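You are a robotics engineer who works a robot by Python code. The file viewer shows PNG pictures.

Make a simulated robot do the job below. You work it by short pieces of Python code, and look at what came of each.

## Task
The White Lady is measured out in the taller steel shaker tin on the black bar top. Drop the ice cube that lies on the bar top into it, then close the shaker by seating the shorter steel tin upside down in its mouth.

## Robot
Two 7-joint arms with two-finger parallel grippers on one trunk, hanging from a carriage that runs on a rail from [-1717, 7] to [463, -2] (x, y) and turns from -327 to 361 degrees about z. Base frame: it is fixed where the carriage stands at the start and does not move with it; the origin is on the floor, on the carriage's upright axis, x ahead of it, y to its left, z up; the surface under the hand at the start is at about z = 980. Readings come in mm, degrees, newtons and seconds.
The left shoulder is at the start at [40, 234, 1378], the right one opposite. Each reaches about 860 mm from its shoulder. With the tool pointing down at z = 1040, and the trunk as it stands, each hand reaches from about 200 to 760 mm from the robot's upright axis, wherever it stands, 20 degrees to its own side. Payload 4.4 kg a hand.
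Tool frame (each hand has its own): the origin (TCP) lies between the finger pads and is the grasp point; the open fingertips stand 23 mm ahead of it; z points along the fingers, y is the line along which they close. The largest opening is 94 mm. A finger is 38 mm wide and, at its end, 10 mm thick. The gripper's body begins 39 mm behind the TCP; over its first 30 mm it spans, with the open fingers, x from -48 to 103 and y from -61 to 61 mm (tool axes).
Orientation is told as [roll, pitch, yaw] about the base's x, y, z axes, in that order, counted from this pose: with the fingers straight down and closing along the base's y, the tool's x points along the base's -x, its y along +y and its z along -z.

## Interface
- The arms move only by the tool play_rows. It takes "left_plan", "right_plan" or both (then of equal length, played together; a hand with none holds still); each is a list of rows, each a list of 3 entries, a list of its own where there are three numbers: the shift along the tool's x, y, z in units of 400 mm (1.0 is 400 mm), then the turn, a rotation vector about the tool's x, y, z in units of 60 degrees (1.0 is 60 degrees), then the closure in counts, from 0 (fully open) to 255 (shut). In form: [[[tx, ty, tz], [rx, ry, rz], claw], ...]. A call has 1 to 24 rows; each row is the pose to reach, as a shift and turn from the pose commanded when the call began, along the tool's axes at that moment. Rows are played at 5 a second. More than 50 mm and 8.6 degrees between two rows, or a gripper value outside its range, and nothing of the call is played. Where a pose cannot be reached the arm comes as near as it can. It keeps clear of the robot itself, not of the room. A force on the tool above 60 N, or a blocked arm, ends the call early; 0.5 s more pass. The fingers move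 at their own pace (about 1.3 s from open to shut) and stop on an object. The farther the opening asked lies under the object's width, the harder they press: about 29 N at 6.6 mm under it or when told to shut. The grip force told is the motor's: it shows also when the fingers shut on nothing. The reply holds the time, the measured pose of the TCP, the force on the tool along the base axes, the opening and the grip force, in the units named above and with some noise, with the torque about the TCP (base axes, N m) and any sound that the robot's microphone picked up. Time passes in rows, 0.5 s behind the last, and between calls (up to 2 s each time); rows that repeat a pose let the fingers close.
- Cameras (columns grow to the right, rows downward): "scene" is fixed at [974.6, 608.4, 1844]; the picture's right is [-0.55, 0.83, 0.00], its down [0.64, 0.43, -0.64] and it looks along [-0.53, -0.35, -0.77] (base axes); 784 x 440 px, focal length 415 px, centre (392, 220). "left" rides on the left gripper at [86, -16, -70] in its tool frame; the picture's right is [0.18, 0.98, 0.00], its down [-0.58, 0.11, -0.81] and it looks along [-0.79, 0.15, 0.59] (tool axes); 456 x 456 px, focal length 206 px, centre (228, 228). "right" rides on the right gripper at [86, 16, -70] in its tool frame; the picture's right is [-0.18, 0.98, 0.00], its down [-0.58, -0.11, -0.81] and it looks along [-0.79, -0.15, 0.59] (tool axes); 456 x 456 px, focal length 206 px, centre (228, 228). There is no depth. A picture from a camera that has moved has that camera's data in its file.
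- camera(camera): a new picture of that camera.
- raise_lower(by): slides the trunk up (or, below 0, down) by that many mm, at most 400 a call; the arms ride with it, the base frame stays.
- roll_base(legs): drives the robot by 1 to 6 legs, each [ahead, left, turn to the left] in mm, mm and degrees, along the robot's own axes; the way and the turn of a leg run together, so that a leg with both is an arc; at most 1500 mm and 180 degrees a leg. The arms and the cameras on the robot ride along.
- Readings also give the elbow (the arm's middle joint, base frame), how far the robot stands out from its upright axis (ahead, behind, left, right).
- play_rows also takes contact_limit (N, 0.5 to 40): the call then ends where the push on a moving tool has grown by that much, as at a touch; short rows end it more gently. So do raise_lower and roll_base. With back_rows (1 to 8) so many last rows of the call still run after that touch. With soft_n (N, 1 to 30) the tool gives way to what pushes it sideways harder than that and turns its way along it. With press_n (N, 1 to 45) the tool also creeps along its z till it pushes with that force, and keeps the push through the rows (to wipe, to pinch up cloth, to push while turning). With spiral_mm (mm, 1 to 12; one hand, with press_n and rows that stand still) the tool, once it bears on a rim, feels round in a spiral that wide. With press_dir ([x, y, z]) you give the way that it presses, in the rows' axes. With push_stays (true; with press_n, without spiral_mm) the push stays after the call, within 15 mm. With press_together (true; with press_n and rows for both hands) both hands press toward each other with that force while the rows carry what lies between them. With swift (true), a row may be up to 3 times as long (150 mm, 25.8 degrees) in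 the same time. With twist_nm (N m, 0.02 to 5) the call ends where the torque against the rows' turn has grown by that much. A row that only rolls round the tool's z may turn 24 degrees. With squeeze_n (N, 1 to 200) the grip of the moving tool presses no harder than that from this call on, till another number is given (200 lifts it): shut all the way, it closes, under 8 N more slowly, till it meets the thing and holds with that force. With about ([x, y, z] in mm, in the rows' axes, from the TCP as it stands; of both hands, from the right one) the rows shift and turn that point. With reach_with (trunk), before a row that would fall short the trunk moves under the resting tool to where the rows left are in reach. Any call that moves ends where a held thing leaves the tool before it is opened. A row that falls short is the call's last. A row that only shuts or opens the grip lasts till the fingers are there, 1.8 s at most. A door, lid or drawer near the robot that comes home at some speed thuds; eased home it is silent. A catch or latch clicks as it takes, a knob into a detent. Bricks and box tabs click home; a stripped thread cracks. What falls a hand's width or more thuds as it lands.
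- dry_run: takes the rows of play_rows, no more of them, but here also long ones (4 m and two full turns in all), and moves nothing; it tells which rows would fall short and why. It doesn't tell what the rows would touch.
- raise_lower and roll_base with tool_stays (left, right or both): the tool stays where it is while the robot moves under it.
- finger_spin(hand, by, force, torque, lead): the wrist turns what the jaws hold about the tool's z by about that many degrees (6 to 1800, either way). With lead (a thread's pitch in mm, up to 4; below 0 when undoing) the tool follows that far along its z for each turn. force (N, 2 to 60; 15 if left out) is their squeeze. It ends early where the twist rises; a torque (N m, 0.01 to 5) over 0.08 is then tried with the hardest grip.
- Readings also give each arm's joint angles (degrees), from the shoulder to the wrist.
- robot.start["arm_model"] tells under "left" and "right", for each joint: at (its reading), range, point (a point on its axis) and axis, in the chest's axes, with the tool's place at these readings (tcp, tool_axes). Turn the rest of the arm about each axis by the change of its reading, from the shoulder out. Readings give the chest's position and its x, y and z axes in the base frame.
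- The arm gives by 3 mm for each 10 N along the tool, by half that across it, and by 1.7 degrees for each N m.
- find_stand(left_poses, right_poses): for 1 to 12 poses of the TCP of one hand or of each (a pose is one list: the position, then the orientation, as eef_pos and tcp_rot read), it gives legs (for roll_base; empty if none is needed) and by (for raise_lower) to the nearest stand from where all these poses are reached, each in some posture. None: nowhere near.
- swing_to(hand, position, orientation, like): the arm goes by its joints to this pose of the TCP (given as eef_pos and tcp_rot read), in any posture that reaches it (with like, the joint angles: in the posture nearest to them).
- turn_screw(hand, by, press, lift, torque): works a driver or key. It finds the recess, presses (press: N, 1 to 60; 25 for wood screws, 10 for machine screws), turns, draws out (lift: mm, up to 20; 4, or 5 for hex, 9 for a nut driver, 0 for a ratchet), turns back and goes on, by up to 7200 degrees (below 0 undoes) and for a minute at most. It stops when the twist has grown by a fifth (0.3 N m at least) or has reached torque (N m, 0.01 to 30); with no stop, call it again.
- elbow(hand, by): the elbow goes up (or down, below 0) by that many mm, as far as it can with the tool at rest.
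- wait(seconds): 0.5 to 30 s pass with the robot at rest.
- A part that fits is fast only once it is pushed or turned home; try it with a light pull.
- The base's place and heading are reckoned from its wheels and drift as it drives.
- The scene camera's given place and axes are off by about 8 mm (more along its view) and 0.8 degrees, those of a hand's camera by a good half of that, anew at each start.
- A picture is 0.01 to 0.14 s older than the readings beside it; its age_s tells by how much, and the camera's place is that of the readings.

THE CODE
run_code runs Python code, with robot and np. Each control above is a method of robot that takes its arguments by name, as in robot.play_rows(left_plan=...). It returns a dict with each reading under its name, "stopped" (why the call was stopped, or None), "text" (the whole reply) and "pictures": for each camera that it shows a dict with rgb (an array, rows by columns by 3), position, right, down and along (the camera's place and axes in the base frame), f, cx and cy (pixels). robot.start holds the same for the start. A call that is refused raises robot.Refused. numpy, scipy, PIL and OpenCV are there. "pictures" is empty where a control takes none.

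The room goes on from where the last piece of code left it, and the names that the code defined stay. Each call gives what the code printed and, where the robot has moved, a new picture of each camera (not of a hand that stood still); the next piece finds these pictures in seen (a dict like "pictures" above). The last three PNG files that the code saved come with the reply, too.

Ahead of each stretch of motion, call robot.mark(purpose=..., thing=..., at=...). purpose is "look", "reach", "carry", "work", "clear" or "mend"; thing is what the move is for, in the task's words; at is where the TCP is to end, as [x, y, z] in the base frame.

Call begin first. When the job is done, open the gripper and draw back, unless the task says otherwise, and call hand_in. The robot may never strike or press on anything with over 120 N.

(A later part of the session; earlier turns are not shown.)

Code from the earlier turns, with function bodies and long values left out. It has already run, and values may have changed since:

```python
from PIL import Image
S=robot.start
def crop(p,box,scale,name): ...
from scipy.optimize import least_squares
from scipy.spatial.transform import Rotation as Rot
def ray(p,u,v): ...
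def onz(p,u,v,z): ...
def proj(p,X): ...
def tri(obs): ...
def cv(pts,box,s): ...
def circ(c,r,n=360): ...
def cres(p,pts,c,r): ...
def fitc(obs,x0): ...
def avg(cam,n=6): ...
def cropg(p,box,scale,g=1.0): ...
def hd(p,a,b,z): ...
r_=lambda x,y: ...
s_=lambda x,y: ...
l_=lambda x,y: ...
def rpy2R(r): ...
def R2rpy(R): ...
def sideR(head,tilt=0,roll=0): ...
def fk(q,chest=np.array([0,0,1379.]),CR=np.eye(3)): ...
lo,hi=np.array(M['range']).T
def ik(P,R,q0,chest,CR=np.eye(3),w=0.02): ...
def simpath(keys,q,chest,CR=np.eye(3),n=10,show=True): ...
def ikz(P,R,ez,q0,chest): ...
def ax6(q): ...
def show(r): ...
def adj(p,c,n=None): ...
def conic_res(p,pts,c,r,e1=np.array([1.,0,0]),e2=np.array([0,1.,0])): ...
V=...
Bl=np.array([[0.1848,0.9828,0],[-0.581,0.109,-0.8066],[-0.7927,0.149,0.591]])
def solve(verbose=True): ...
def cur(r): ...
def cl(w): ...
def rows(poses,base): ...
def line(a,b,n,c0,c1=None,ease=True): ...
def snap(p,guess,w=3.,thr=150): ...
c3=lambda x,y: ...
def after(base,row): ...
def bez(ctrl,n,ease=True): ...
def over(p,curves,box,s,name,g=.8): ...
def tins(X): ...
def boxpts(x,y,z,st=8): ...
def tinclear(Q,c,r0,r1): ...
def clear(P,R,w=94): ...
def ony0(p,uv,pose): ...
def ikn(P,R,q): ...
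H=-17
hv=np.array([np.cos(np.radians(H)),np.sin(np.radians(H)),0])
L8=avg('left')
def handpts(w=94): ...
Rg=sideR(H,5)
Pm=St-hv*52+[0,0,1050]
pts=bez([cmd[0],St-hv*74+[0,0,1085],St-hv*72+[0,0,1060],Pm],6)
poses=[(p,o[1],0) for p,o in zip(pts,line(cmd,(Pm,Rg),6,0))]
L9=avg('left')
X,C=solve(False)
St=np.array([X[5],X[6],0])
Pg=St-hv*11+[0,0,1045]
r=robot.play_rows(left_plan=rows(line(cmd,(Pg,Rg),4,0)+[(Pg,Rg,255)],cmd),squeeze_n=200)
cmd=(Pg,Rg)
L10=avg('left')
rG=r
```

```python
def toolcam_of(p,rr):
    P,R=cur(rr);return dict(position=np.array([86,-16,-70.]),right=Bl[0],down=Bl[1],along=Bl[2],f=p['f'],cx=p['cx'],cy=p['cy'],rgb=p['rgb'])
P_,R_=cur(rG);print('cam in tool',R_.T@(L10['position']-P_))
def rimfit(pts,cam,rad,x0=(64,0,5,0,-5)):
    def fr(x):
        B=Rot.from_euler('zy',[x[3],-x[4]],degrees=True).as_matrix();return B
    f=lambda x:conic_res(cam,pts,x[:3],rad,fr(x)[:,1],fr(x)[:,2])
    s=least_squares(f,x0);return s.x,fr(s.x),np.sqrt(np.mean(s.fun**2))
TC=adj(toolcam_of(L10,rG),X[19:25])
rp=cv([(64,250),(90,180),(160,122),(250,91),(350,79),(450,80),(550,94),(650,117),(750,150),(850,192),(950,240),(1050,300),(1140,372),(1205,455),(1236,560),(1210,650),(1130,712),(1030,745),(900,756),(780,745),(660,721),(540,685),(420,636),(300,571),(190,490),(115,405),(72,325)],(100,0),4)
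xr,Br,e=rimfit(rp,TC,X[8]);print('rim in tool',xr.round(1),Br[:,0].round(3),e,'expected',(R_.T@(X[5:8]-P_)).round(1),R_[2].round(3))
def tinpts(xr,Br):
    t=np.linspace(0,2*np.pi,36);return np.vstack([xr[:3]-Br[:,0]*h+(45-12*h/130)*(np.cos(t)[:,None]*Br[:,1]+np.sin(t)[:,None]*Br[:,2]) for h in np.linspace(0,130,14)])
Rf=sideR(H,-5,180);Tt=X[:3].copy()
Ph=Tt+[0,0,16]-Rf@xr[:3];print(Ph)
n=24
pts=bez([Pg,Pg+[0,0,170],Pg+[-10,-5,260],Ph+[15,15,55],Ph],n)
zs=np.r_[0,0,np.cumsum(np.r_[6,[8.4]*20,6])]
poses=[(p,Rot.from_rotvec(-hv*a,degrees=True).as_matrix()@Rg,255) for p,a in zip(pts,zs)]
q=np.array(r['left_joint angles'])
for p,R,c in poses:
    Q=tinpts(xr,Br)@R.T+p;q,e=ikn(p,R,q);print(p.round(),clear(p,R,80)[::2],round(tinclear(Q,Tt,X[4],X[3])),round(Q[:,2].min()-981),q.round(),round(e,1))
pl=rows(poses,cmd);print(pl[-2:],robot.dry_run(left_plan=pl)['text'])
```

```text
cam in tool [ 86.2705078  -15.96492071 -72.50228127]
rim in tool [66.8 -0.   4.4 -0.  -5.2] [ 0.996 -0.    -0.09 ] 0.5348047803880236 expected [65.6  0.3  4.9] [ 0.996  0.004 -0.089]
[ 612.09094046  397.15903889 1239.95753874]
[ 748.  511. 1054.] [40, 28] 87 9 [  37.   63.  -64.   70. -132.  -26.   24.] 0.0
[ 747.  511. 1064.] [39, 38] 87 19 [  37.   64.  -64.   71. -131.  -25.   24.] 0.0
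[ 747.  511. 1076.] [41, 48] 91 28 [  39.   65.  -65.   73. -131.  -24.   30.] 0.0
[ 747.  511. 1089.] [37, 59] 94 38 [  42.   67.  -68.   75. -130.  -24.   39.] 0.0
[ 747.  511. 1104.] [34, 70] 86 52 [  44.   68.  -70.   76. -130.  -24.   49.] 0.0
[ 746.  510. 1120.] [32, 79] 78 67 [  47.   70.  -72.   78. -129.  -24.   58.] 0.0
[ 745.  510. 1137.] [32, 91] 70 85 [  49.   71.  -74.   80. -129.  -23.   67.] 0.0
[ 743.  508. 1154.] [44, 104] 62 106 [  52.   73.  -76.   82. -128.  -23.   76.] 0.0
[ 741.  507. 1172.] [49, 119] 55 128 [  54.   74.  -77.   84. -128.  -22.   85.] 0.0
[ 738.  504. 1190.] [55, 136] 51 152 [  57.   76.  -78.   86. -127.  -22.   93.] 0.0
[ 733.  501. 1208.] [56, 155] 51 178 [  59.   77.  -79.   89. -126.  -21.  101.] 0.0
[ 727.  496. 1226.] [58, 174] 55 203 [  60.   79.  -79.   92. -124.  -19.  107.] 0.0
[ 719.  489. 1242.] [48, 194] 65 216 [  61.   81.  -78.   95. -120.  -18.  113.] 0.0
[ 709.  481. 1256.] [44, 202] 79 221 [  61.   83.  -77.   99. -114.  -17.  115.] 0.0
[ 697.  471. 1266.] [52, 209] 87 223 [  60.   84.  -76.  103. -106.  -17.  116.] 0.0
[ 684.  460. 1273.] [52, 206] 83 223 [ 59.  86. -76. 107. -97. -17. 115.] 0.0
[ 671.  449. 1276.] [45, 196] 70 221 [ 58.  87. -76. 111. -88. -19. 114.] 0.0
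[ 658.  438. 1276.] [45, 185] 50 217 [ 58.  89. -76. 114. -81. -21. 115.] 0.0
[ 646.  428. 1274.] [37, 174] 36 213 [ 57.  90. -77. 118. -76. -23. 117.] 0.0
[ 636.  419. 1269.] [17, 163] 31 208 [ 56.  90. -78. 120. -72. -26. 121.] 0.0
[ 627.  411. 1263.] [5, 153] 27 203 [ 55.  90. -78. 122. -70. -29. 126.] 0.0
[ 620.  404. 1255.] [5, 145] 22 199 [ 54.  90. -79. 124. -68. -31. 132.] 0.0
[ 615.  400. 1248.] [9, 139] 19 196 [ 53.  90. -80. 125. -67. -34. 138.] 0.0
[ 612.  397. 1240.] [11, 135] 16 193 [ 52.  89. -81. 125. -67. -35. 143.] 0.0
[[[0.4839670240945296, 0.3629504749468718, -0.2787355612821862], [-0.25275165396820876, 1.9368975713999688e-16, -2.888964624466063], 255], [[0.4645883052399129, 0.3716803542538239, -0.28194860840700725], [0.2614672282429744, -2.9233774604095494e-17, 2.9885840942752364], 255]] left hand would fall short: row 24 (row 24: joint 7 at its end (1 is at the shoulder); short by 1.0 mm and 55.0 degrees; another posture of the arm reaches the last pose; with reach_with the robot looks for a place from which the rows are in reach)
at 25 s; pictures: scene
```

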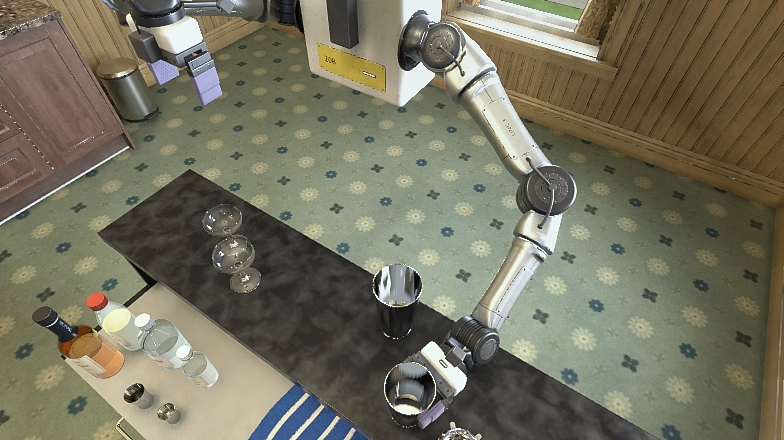

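```python
lat=np.array([-hv[1],hv[0],0]);Ph=Tt+[0,0,18]-Rf@xr[:3]
pts=bez([Pg,Pg+[0,0,150],Pg-hv*90+[0,0,225],Ph-hv*18+lat*45+[0,0,45],Ph],24)
poses=[(p,Rot.from_rotvec(-hv*a,degrees=True).as_matrix()@Rg,255) for p,a in zip(pts,zs)]
q=np.array(r['left_joint angles'])
for p,R,c in poses:
    Q=tinpts(xr,Br)@R.T+p;q,e=ikn(p,R,q);print(p.round(),clear(p,R,80)[::2],round(tinclear(Q,Tt,X[4],X[3])),round(Q[:,2].min()-981),q.round(),round(e,1))
pl=rows(poses,cmd)
for row,a in zip(pl,zs):row[1]=(Rg.T@(-hv)*a/60).tolist()
print(robot.dry_run(left_plan=pl)['text'])
```

```text
[ 747.  511. 1053.] [40, 27] 87 8 [  37.   63.  -64.   70. -132.  -26.   24.] 0.0
[ 747.  511. 1063.] [40, 37] 86 18 [  37.   64.  -64.   71. -131.  -25.   24.] 0.0
[ 746.  512. 1074.] [41, 46] 91 26 [  39.   65.  -65.   73. -131.  -25.   30.] 0.0
[ 745.  512. 1087.] [37, 57] 93 36 [  41.   67.  -67.   75. -130.  -25.   39.] 0.0
[ 743.  512. 1101.] [34, 67] 84 48 [  43.   68.  -70.   76. -129.  -25.   48.] 0.0
[ 740.  513. 1116.] [33, 75] 74 63 [  45.   70.  -72.   78. -129.  -25.   57.] 0.0
[ 736.  513. 1131.] [32, 85] 65 80 [  47.   72.  -73.   80. -128.  -25.   66.] 0.0
[ 731.  513. 1147.] [40, 97] 55 99 [  49.   74.  -75.   83. -127.  -24.   75.] 0.0
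[ 724.  513. 1163.] [48, 110] 46 119 [  51.   76.  -76.   85. -127.  -24.   83.] 0.0
[ 717.  513. 1179.] [50, 125] 39 141 [  53.   78.  -77.   88. -126.  -24.   91.] 0.0
[ 708.  511. 1195.] [53, 141] 37 164 [  54.   80.  -77.   91. -124.  -24.   99.] 0.0
[ 698.  509. 1210.] [51, 158] 35 187 [  54.   82.  -77.   94. -122.  -23.  105.] 0.0
[ 687.  505. 1224.] [50, 176] 40 198 [  55.   85.  -77.   97. -119.  -23.  111.] 0.0
[ 675.  500. 1236.] [38, 183] 56 201 [  55.   87.  -77.  101. -115.  -23.  116.] 0.0
[ 663.  492. 1247.] [39, 190] 67 204 [  55.   89.  -77.  104. -110.  -23.  120.] 0.0
[ 652.  482. 1255.] [46, 188] 69 205 [  55.   91.  -77.  108. -104.  -23.  122.] 0.0
[ 641.  471. 1261.] [44, 181] 61 206 [ 55.  92. -77. 112. -97. -24. 124.] 0.0
[ 631.  459. 1264.] [37, 172] 46 205 [ 54.  93. -77. 115. -91. -25. 125.] 0.0
[ 624.  446. 1264.] [37, 164] 28 203 [ 54.  93. -78. 118. -85. -26. 126.] 0.0
[ 618.  433. 1262.] [35, 155] 24 201 [ 54.  93. -78. 121. -79. -28. 128.] 0.0
[ 615.  422. 1258.] [21, 148] 21 198 [ 53.  92. -79. 122. -75. -30. 131.] 0.0
[ 613.  412. 1253.] [15, 142] 20 196 [ 53.  92. -80. 124. -71. -32. 135.] 0.0
[ 612.  403. 1247.] [13, 139] 19 196 [ 53.  91. -80. 125. -68. -34. 139.] 0.0
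[ 612.  397. 1242.] [11, 137] 18 195 [ 52.  90. -81. 125. -67. -35. 143.] 0.0
every row is in reach
at 25 s; pictures: scene
```

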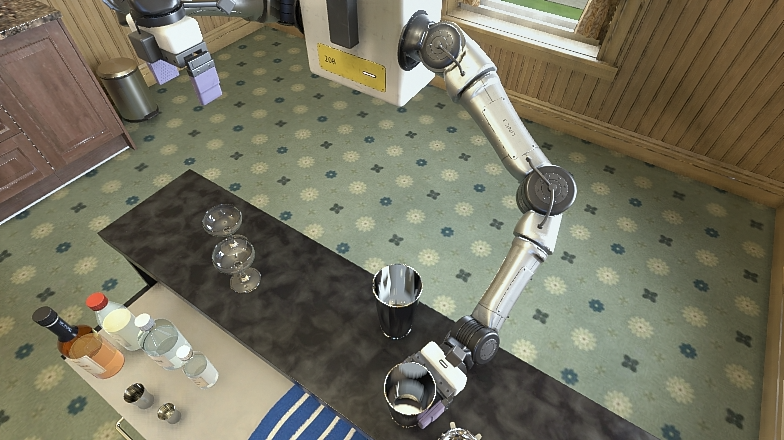

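```python
Ph=Tt+[0,0,28]-Rf@xr[:3]
pts=bez([Pg,Pg+[0,0,150],Pg-hv*90+[0,0,230],Ph-hv*18+lat*45+[0,0,45],Ph],24)
poses=[(p,Rot.from_rotvec(-hv*a,degrees=True).as_matrix()@Rg,255) for p,a in zip(pts,zs)]
pl=rows(poses,cmd)
for row,a in zip(pl,zs):row[1]=(Rg.T@(-hv)*a/60).tolist()
d=robot.dry_run(left_plan=pl)['text'];print(d)
if 'every row' in d:
    robot.mark(purpose='carry',thing='shorter steel tin',at=Ph.tolist())
    r=robot.play_rows(left_plan=pl);show(r);cmd=(Ph,Rf);print(Ph)
    L11=avg('left');print(L11['position']);rH=r
    over(adj(L11,X[19:25]),tins(X)[:1],(60,0,456,240),4,'a.png')
```

```text
every row is in reach
stopped None
  clock 30.4
  left_eef_pos [611.2, 395.8, 1252.3]
  left_tcp_rot [178.4, -85.0, 164.7]
  left_force [0.0, 0.5, -0.5]
  left_torque [0.01, -0.01, 0.0]
  left_gripper_width 87.9
  left_finger_force 28.9
  left_joint angles [50.3, 90.3, -77.4, 126.1, -65.0, -34.4, 141.6]
  left_elbow [205.1, 610.4, 1366.5]
  chest position [138.9, -0.6, 1379.8]
  robot x, y, heading [138.7, 0.2, -0.2]
[ 612.09094046  397.15903889 1251.95753874]
[ 546.4  399.2 1158.9]
at 30 s; pictures: scene, left, a.png
```

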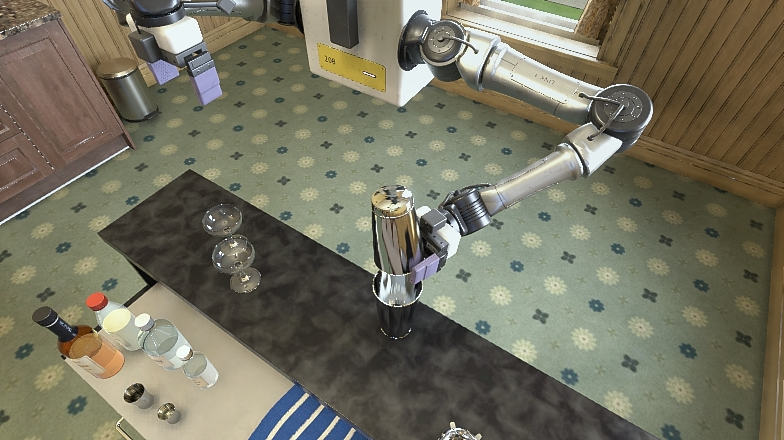

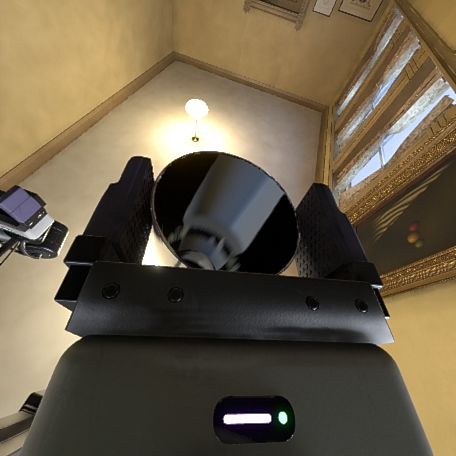

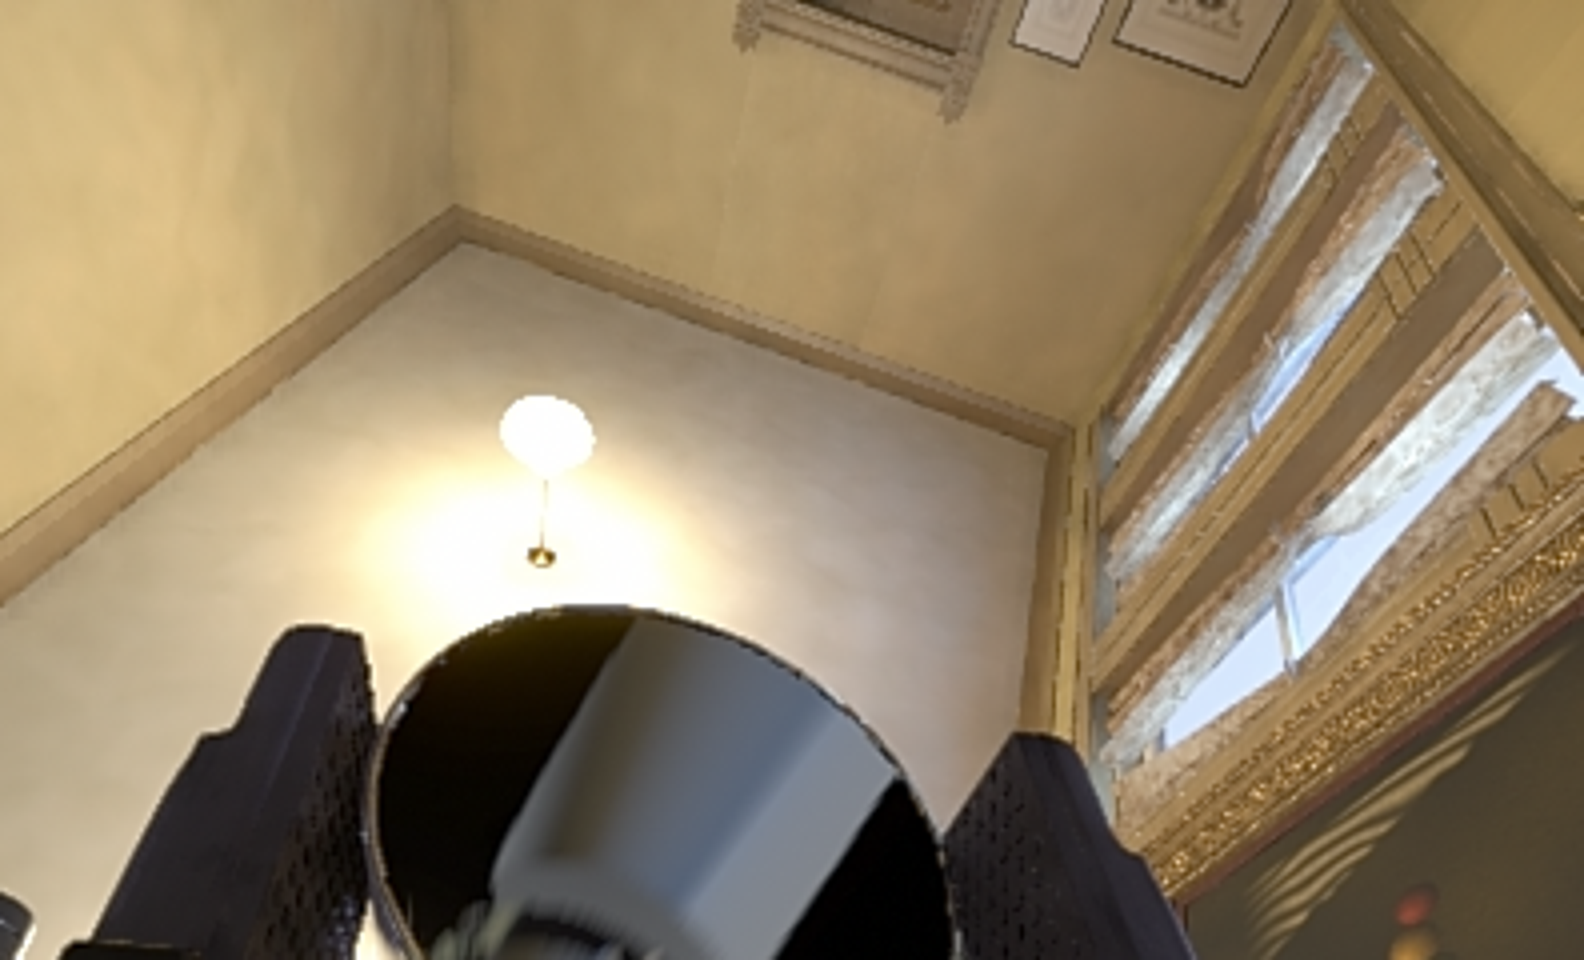

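```python
print(r['text'])
SC=adj(avg('scene',4),X[13:19])
over(SC,tins(X)[:2],(345,170,495,350),6,'a.png')
cropg(L11,(110,135,340,295),6,.5).save('b.png')
```

```text
clock: 30.4
left_eef_pos: [611.2, 395.8, 1252.3]
left_tcp_rot: [178.4, -85.0, 164.7]
left_force: [0.0, 0.5, -0.5]
left_torque: [0.01, -0.01, 0.0]
left_gripper_width: 87.9
left_finger_force: 28.9
left_joint angles: [50.3, 90.3, -77.4, 126.1, -65.0, -34.4, 141.6]
left_elbow: [205.1, 610.4, 1366.5]
right_eef_pos: [657.7, 6.6, 1478.6]
right_tcp_rot: [0.0, 0.1, -0.1]
right_force: [0.1, -0.4, 0.2]
right_torque: [0.05, -0.01, -0.01]
right_gripper_width: 94.2
right_finger_force: 0.2
right_joint angles: [106.5, 8.4, -70.1, 74.6, -79.0, 115.3, -108.4]
right_elbow: [535.0, -258.4, 1495.7]
left joints allow a turn about the tool's z of: [310.0, -30.0]
trunk travel left (down, up): [-516.0, 254.0]
robot x, y, heading: [138.7, 0.2, -0.2]
stands out: [566.0, 94.0, 679.0, 338.0]
chest position: [138.9, -0.6, 1379.8]
chest axes: [[1.0, -0.001, -0.0001], [0.001, 1.0, -0.0001], [0.0001, 0.0001, 1.0]]
at 30 s; pictures: a.png, b.png
```

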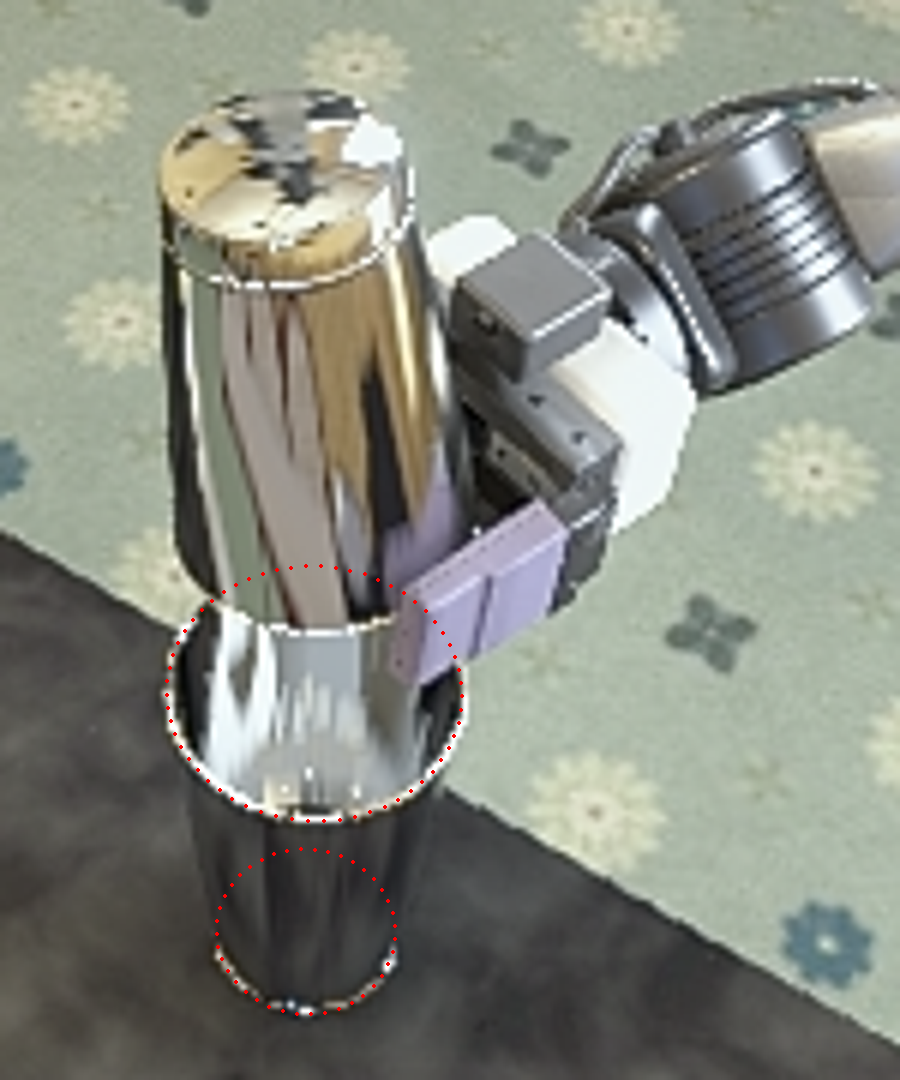

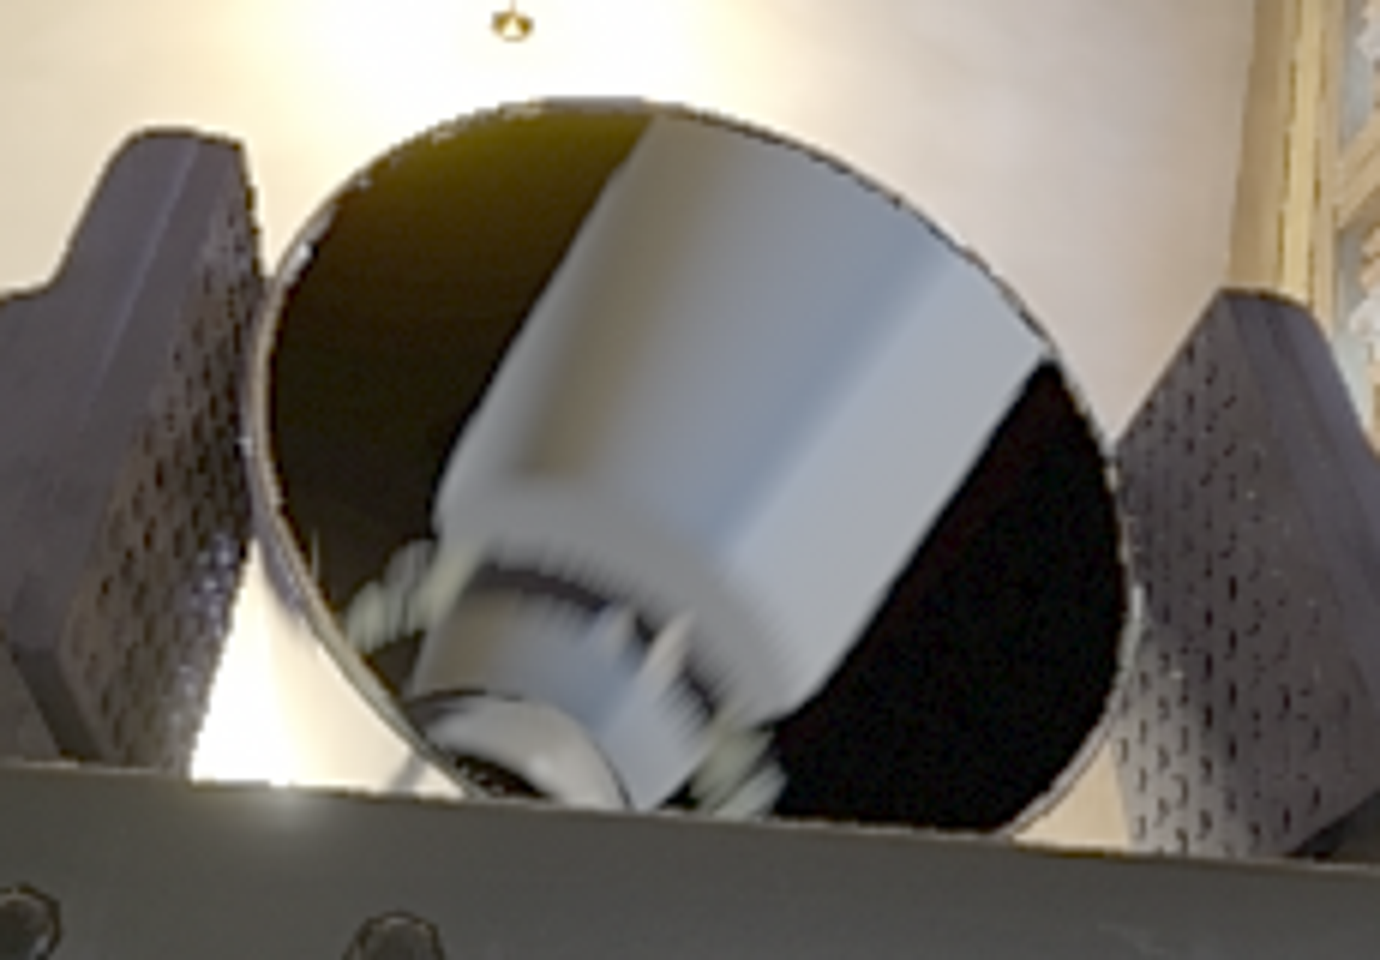

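```python
rp2=cv([(470,780),(400,728),(330,645),(278,540),(259,420),(272,310),(320,225),(400,155),(490,118),(590,104),(690,114),(790,147),(890,198),(975,262),(1055,350),(1110,465),(1130,580),(1115,690),(1075,770),(1025,818)],(110,135),6)
xr2,Br2,e=rimfit(rp2,TC,X[8],(0,0,10,0,-5));print(xr2.round(1),e)
P_,R_=cur(rH);c=P_+R_@xr2[:3];ax=-R_@Br2[:,0];print('rim',c.round(1),'axis',ax.round(3))
t=np.linspace(0,2*np.pi,50)
def ring(c,ax,h,rad):
    e1=np.cross([0,1,0],ax);e1/=np.linalg.norm(e1);e2=np.cross(ax,e1);return c+ax*h+rad*(np.cos(t)[:,None]*e1+np.sin(t)[:,None]*e2)
over(SC,[ring(c,ax,0,43.9),ring(c,ax,121.7,32.8),ring(c,ax,131,31)],(345,170,495,350),6,'a.png')
Ln=avg('left',3);print('change since',np.abs(Ln['rgb']-L11['rgb'])[150:270,150:300].mean())
```

```text
[ 0.7  1.3 10.1  8.9 -5.7] 0.3050164540118992
rim [ 621.2  394.2 1252.5] axis [-0.034 -0.154  0.987]
change since 3.2957932098765435
at 30 s; pictures: a.png
```

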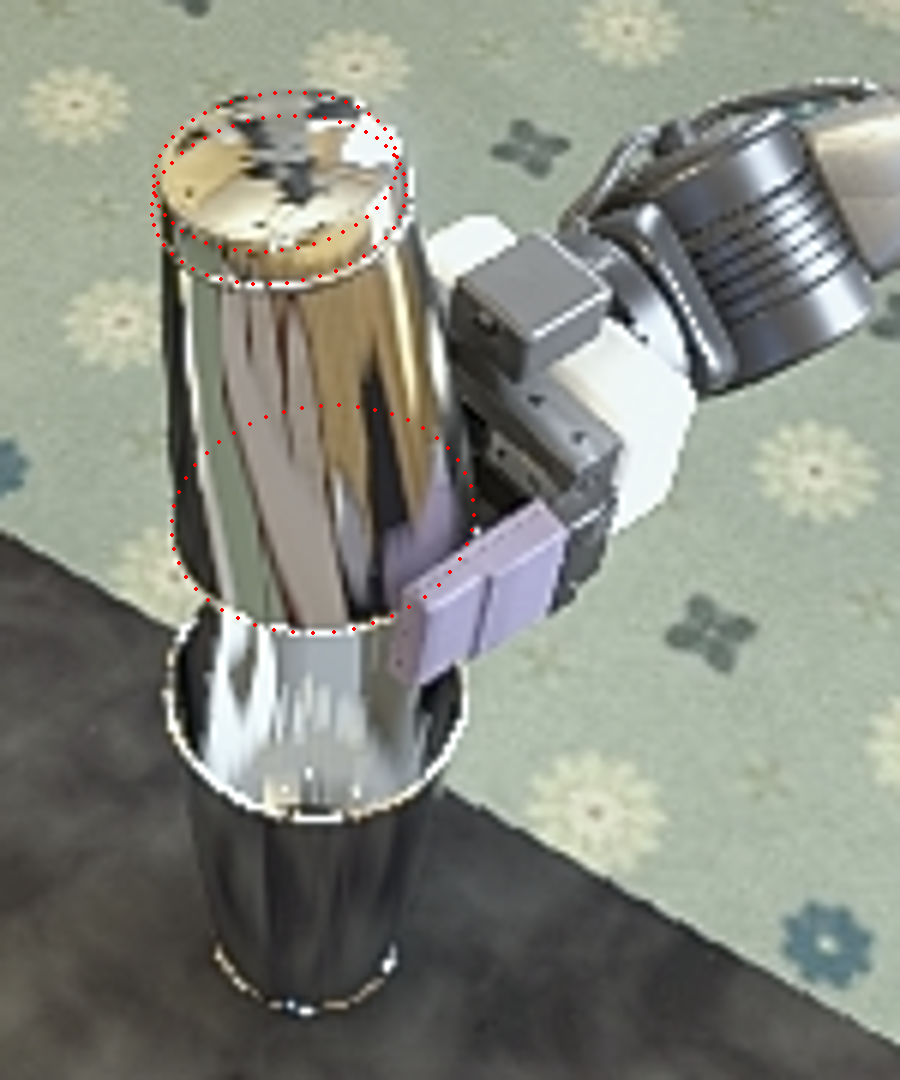

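```python
def fk2(side,q,base):
    Mm=S['arm_model'][side];R=np.eye(3);t=np.zeros(3);pts=[]
    for i in range(7):
        p=np.array(Mm['point'][i]);a=np.array(Mm['axis'][i]);a=a/np.linalg.norm(a);pts.append(R@p+t)
        Ri=Rot.from_rotvec(a*np.radians(q[i]-Mm['at'][i])).as_matrix();t=R@(p-Ri@p)+t;R=R@Ri
    CR=Rot.from_euler('z',base[1],degrees=True).as_matrix();c=np.array([base[0],0,1379.])
    return CR@(R@np.array(Mm['tcp'])+t)+c,CR@R@np.array(Mm['tool_axes']).T,[CR@p+c for p in pts]
def ik2(side,P,R,q,base):
    q=np.array(q,float)
    for it in range(25):
        p,rr,_=fk2(side,q,base);e=np.r_[P-p,Rot.from_matrix(R@rr.T).as_rotvec()*300]
        if np.linalg.norm(e)<.05:break
        J=np.zeros((6,7))
        for i in range(7):
            q2=q.copy();q2[i]+=.01;p2,r2,_=fk2(side,q2,base);J[:,i]=np.r_[p2-p,Rot.from_matrix(r2@rr.T).as_rotvec()*300]/.01
        dq=J.T@np.linalg.solve(J@J.T+.05*np.eye(6),e);bad=((q>=hi)&(dq>0))|((q<=lo)&(dq<0))
        if bad.any():J[:,bad]=0;dq=J.T@np.linalg.solve(J@J.T+.05*np.eye(6),e)
        q=np.clip(q+dq*min(1,5/np.abs(dq).max()),lo,hi)
    return q,np.linalg.norm(e)
for fwd,turn,HL in[(0,32,-17),(0,32,0),(0,32,12),(60,24,-17),(60,24,-5)]:
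    q=np.array(rH['left_joint angles']);h2=np.array([np.cos(np.radians(HL)),np.sin(np.radians(HL)),0]);RL=sideR(HL,-5,171.5);PL=Tt-h2*28+[0,0,80]
    for p,R,c in line(cmd,(PL,RL),4,0):q,e=ik2('left',p,R,q,(139,0))
    print(fwd,turn,HL,q.round(),round(e,1))
    for s in np.linspace(0,1,7):q,e=ik2('left',PL,RL,q,(139+fwd*s,turn*s))
    bs=(139+fwd,turn);print('   turned',q.round(),round(e,1),fk2('left',q,bs)[2][3].round())
    for p in(Tt-h2*10+[0,0,55],Tt-h2*10+[0,0,35],Tt-h2*60+[0,0,35],Tt-h2*120+[0,0,35]):q,e=ik2('left',p,RL,q,bs);print('     ',q.round(),round(e,1))
    qr=np.array(rH['right_joint angles']);p0,r0,_=fk2('right',qr,bs);print('   right',p0.round())
    for z in(1420,1300,1245):
        for p,R,c in line((p0,r0),([622,394,z],rpy2R([0,0,turn])),3,0):qr,e=ik2('right',p,R,qr,bs)
        p0,r0=p,R;print('      R',z,qr.round(),round(e,1),fk2('right',qr,bs)[2][3].round())
```

```text
0 32 -17 [ 49.  92. -79. 127. -70. -37. 154.] 0.0
   turned [ 62.  45. -77. 104. -63. -11. 141.] 0.0 [ 135.  562. 1249.]
      [ 56.  41. -72. 100. -71.  -8. 144.] 0.0
      [ 48.  38. -63.  98. -82.  -3. 149.] 0.0
      [ 42.  44. -58. 105. -93.  -2. 159.] 0.4
      [  44.   56.  -65.  112. -102.  -10.  172.] 0.0
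   right [ 574.  280. 1478.]
      R 1420 [ 105.  -12.  -77.   34.  -89.  108. -133.] 0.0 [ 534.   95. 1482.]
      R 1300 [  94.   -6.  -81.   49.  -93.   99. -125.] 0.0 [ 574.   75. 1410.]
      R 1245 [  89.   -5.  -83.   51.  -95.   95. -124.] 0.0 [ 579.   71. 1379.]
0 32 0 [ 48.  87. -79. 133. -46. -56. 128.] 0.0
   turned [ 63.  43. -81. 111. -34. -36. 109.] 0.0 [ 150.  557. 1247.]
      [ 60.  40. -80. 106. -38. -34. 112.] 0.0
      [ 57.  39. -79. 104. -43. -33. 114.] 0.0
      [ 54.  46. -79. 113. -43. -35. 113.] 0.0
      [ 51.  53. -79. 122. -46. -38. 114.] 0.0
   right [ 574.  280. 1478.]
      R 1420 [ 105.  -12.  -77.   34.  -89.  108. -133.] 0.0 [ 534.   95. 1482.]
      R 1300 [  94.   -6.  -81.   49.  -93.   99. -125.] 0.0 [ 574.   75. 1410.]
      R 1245 [  89.   -5.  -83.   51.  -95.   95. -124.] 0.0 [ 579.   71. 1379.]
0 32 12 [ 48.  82. -79. 136. -37. -72. 117.] 0.0
   turned [ 61.  39. -81. 113. -30. -53. 102.] 0.0 [ 171.  545. 1235.]
      [ 60.  36. -81. 108. -34. -50. 105.] 0.0
      [ 57.  36. -81. 106. -37. -49. 107.] 0.0
      [ 55.  41. -82. 115. -38. -54. 105.] 0.0
      [ 51.  47. -83. 126. -41. -58. 104.] 0.0
   right [ 574.  280. 1478.]
      R 1420 [ 105.  -12.  -77.   34.  -89.  108. -133.] 0.0 [ 534.   95. 1482.]
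      R 1300 [  94.   -6.  -81.   49.  -93.   99. -125.] 0.0 [ 574.   75. 1410.]
      R 1245 [  89.   -5.  -83.   51.  -95.   95. -124.] 0.0 [ 579.   71. 1379.]
60 24 -17 [ 49.  92. -79. 127. -70. -37. 154.] 0.0
   turned [ 57.  65. -77. 121. -63. -20. 141.] 0.0 [ 153.  593. 1282.]
      [ 54.  61. -77. 117. -68. -20. 143.] 0.0
      [ 51.  60. -76. 115. -74. -20. 147.] 0.0
      [ 47.  67. -75. 120. -82. -22. 155.] 0.0
      [ 43.  77. -76. 125. -93. -26. 166.] 0.0
   right [ 669.  217. 1478.]
      R 1420 [ 109.  -23.  -80.   32.  -82.  106. -122.] 0.0 [ 546.   89. 1491.]
      R 1300 [  97.  -17.  -85.   48.  -87.   96. -114.] 0.0 [ 590.   71. 1424.]
      R 1245 [  92.  -16.  -88.   50.  -89.   92. -113.] 0.0 [ 596.   68. 1394.]
60 24 -5 [ 48.  89. -79. 132. -51. -49. 134.] 0.0
   turned [ 56.  63. -79. 126. -42. -36. 117.] 0.0 [ 165.  590. 1274.]
      [ 54.  59. -79. 121. -46. -35. 120.] 0.0
      [ 51.  58. -78. 119. -51. -35. 122.] 0.0
      [ 47.  65. -78. 126. -55. -37. 125.] 0.0
      [ 42.  74. -78. 133. -63. -39. 131.] 0.0
   right [ 669.  217. 1478.]
      R 1420 [ 109.  -23.  -80.   32.  -82.  106. -122.] 0.0 [ 546.   89. 1491.]
      R 1300 [  97.  -17.  -85.   48.  -87.   96. -114.] 0.0 [ 590.   71. 1424.]
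      R 1245 [  92.  -16.  -88.   50.  -89.   92. -113.] 0.0 [ 596.   68. 1394.]
at 30 s; pictures: none, as the robot has not moved
```

```python
HL=-6;h2=np.array([np.cos(np.radians(HL)),np.sin(np.radians(HL)),0]);RL=sideR(HL,-5.5,171.5);PL=Tt-h2*28+[0,0,80]
print(-RL@Br2[:,0]);poses=line(cmd,(PL,RL),4,255);print([clear(p,R,88)[0] for p,R,c in poses])
robot.mark(purpose='mend',thing='shorter steel tin',at=PL.tolist())
r=robot.play_rows(left_plan=rows(poses,cmd));show(r);cmd=(PL,RL)
L12=avg('left',4)
over(dict(TC,rgb=L12['rgb']),[xr2[:3]+43.9*(np.cos(t)[:,None]*Br2[:,1]+np.sin(t)[:,None]*Br2[:,2])],(110,135,340,295),6,'a.png',.5)
```

```text
[ 0.00163847 -0.00842846  0.99996314]
[14, 19, 25, 29]
stopped None
  clock 31.8
  left_eef_pos [593.2, 396.7, 1237.7]
  left_tcp_rot [-122.5, -80.0, 116.1]
  left_force [1.4, -0.2, -1.6]
  left_torque [0.01, 0.0, -0.01]
  left_gripper_width 87.9
  left_finger_force 28.2
  left_joint angles [47.7, 89.4, -79.3, 131.3, -52.9, -48.6, 135.5]
  left_elbow [210.4, 605.7, 1361.6]
  chest position [138.9, -0.6, 1379.8]
  robot x, y, heading [138.7, 0.2, -0.2]
at 32 s; pictures: scene, left, a.png
```

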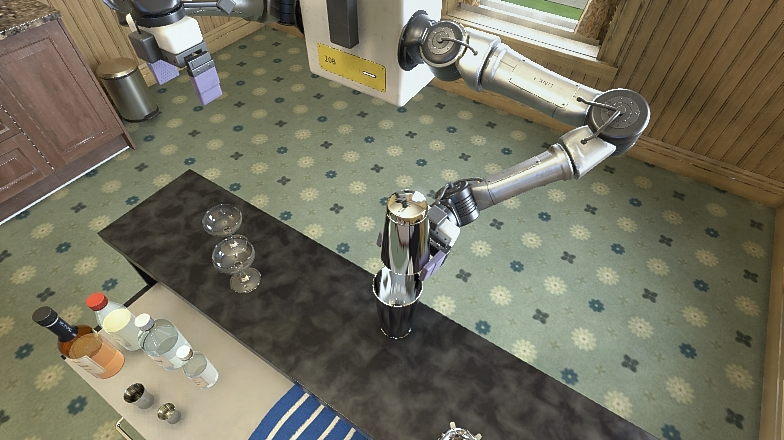

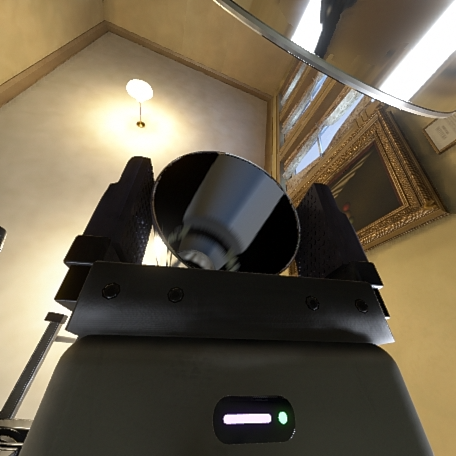

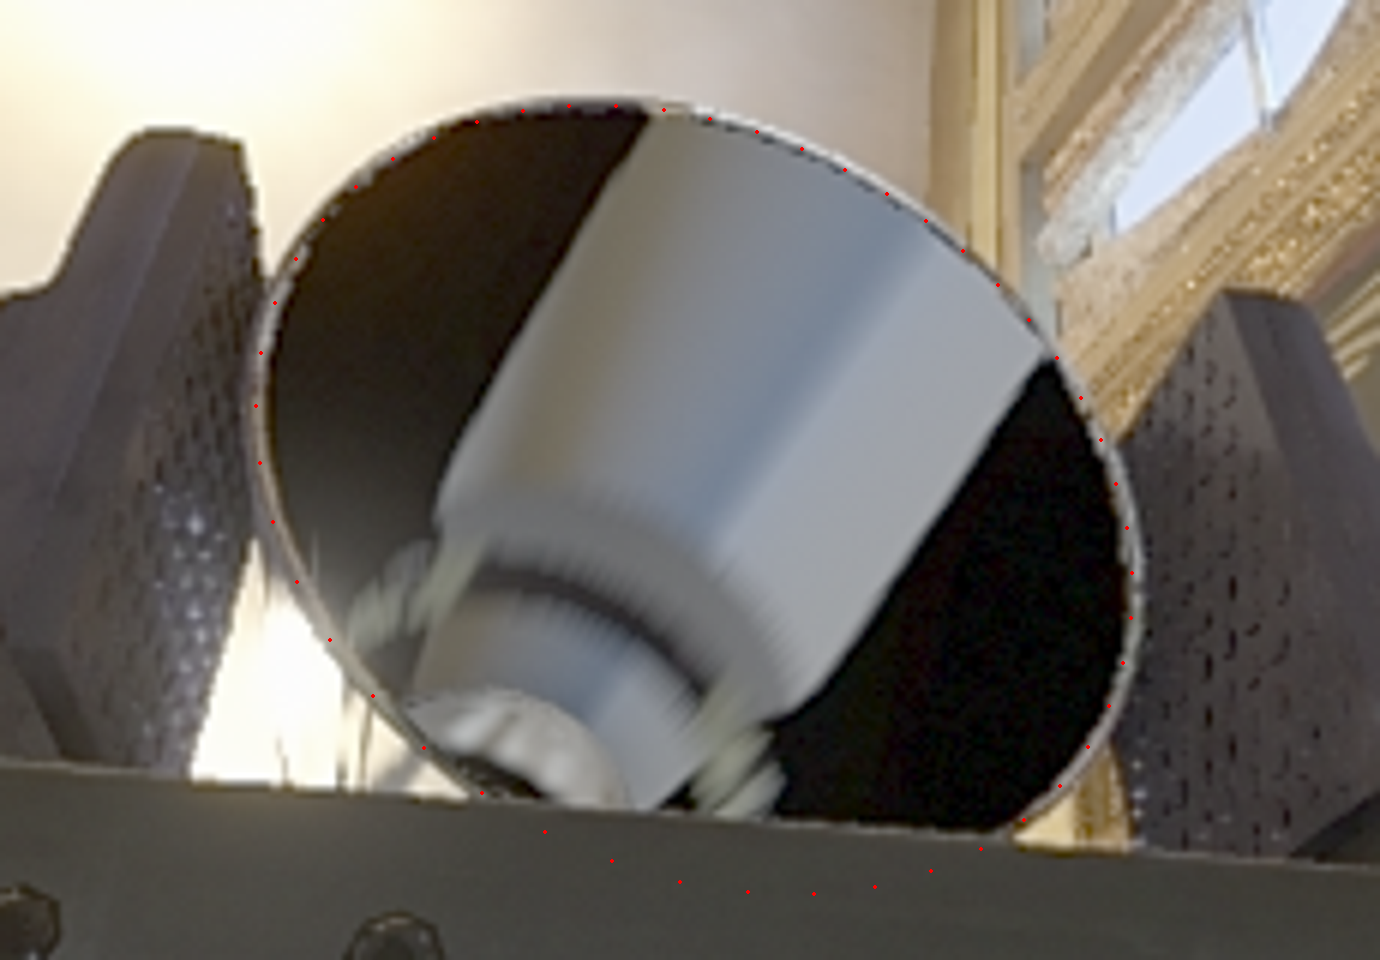

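```python
SA=avg('scene',4);rA=r
robot.mark(purpose='mend',thing='shorter steel tin',at=[560,303,1478])
r=robot.roll_base(legs=[[0,0,35]],tool_stays='left');print(r['text'])
L13=avg('left',4);R13=avg('right',4);SB=avg('scene',4)
cropg(R13,(100,0,400,250),4,.8).save('a.png')
W=Image.new('RGB',(1300,1400));W.paste(cropg(L12,(196,0,456,140),5),(0,0));W.paste(cropg(L13,(196,0,456,140),5),(0,700));W.save('b.png')
print(L12['position'],L13['position'],R13['position'])
```

```text
clock: 37.1
left_eef_pos: [595.1, 394.8, 1237.1]
left_tcp_rot: [-122.7, -79.8, 115.8]
left_force: [0.3, -0.1, -1.1]
left_torque: [0.05, 0.03, 0.0]
left_gripper_width: 87.9
left_finger_force: 29.3
left_joint angles: [65.3, 40.5, -83.0, 106.5, -40.9, -26.0, 118.6]
left_elbow: [141.1, 554.3, 1254.3]
right_eef_pos: [559.3, 299.1, 1479.5]
right_tcp_rot: [0.0, 0.0, 34.7]
right_force: [-0.3, 0.2, 0.0]
right_torque: [-0.01, -0.02, -0.01]
right_gripper_width: 94.2
right_finger_force: 0.0
right_joint angles: [106.6, 8.3, -70.0, 74.4, -79.0, 115.4, -108.5]
right_elbow: [613.2, 10.2, 1496.1]
trunk travel left (down, up): [-515.0, 255.0]
robot x, y, heading: [139.6, 1.3, 34.5]
stands out: [655.0, 94.0, 524.0, 338.0]
chest position: [138.3, -0.1, 1378.0]
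chest axes: [[0.8226, 0.5687, -0.0001], [-0.5687, 0.8226, 0.0], [0.0001, 0.0001, 1.0]]
[ 529.   374.4 1148.1] [ 530.6  373.8 1149.9] [ 480.8  263.9 1546.2]
at 37 s; pictures: scene, right, a.png, b.png
```

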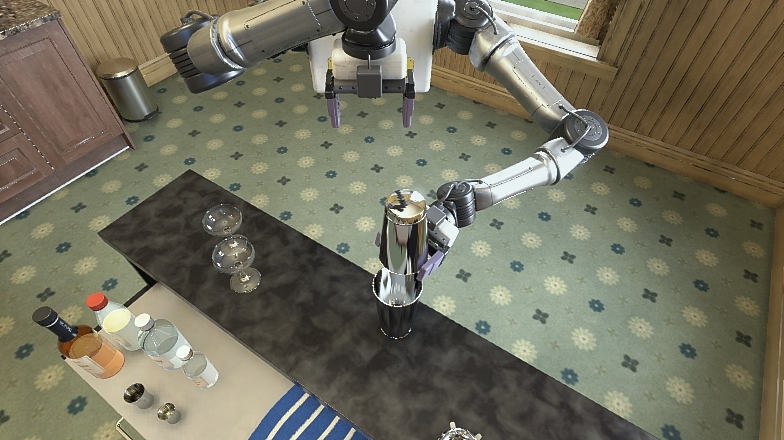

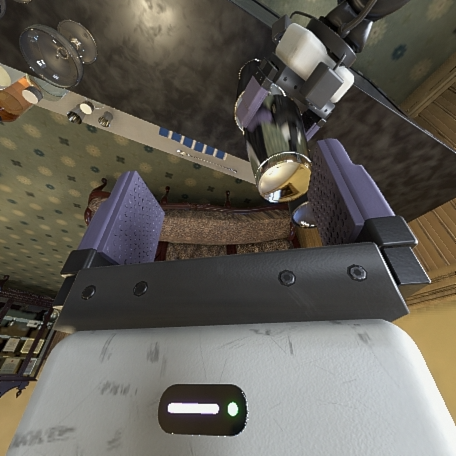

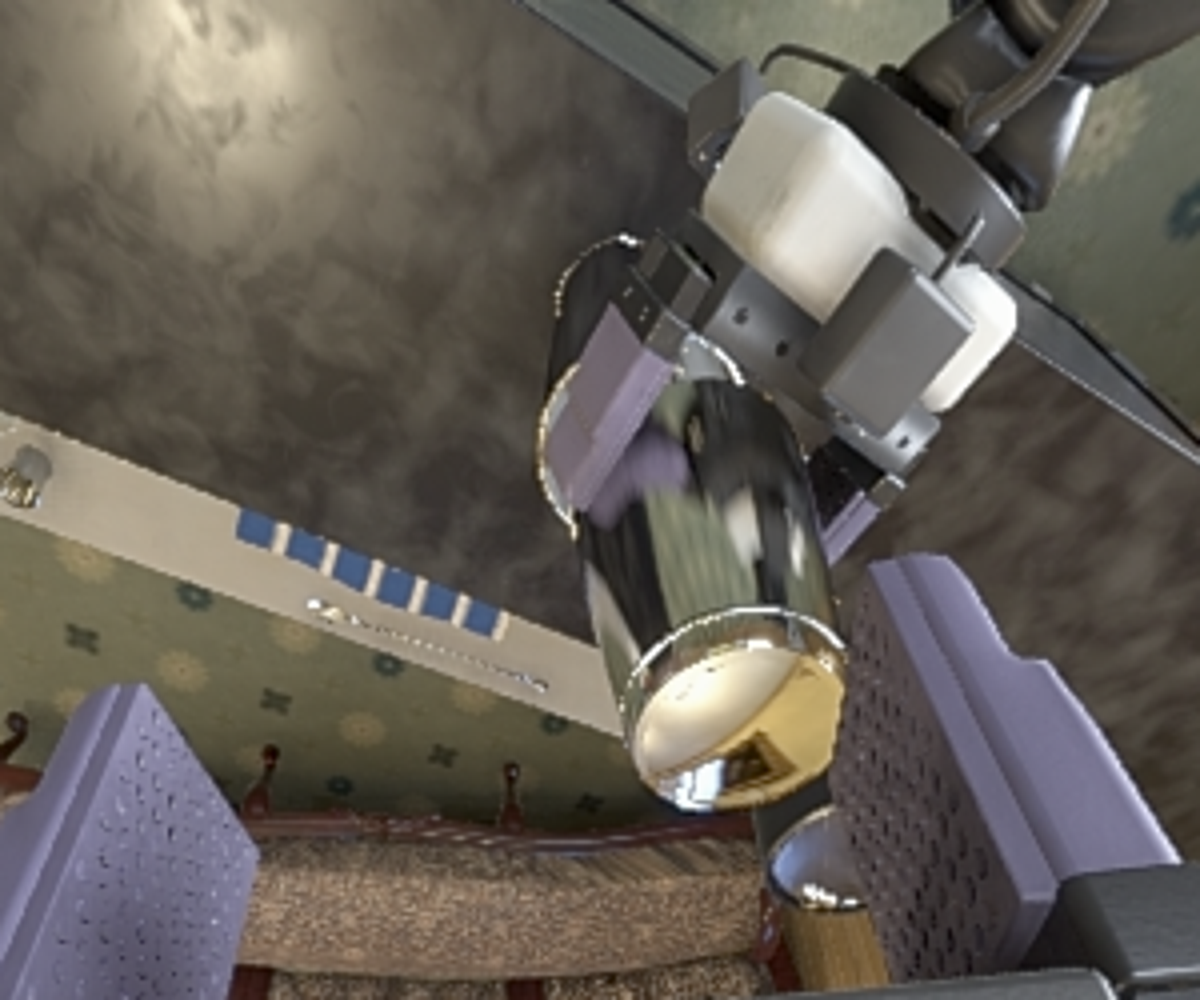

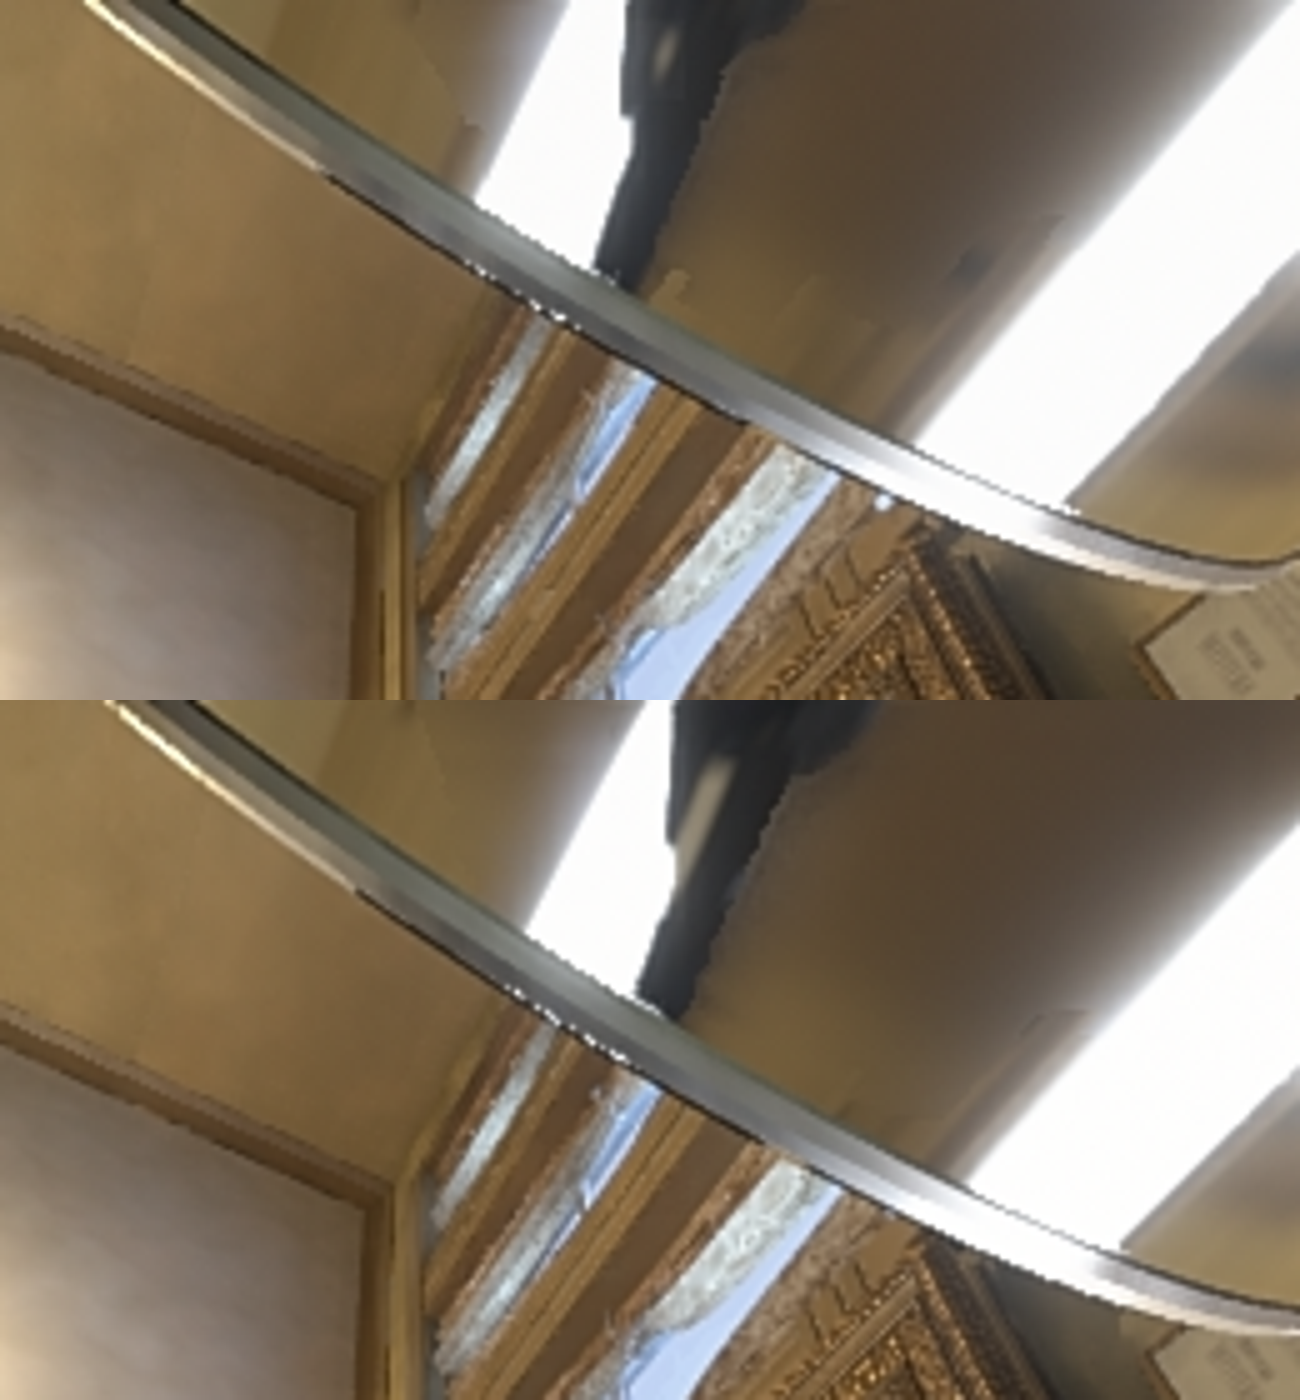

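```python
def showr(r):
    print('stopped',r['stopped'])
    for k in('clock','right_eef_pos','right_tcp_rot','right_force','right_torque','right_gripper_width','right_finger_force','right_joint angles','right_elbow'): print(' ',k,r.get(k))
cmd=(np.array([594.8,395.8,1237.8]),RL)
PL2=Tt+[0,0,38]-RL@xr2[:3];lp=line(cmd,(PL2,RL),7,255);print(PL2,[clear(p,R,88)[0] for p,R,c in lp])
cmdR=(np.array([560,299.4,1478.]),rpy2R([0,0,34.7]));PR=np.array([Tt[0],Tt[1],1368]);RR=cmdR[1]
pts=bez([cmdR[0],[600,360,1455],[Tt[0],Tt[1],1420],PR],7)
rp_=[(p,RR,0) for p in pts]
d=robot.dry_run(left_plan=rows(lp,cmd),right_plan=rows(rp_,cmdR))['text'];print(d)
if 'every row' in d and min(clear(p,R,88)[0] for p,R,c in lp)>=2:
    robot.mark(purpose='mend',thing='shorter steel tin',at=PR.tolist())
    r=robot.play_rows(left_plan=rows(lp,cmd),right_plan=rows(rp_,cmdR));show(r);showr(r);cmd=(PL2,RL);cmdR=(PR,RR)
    L14=avg('left',4);R14=avg('right',4);S14=avg('scene',4);print(R14['position'],L14['position'])
    cropg(R14,(130,0,350,240),5,.8).save('a.png')
```

```text
[ 611.71506567  393.95895199 1195.69351239] [27, 25, 23, 18, 11, 4, 0]
every row is in reach
at 37 s; pictures: scene
```

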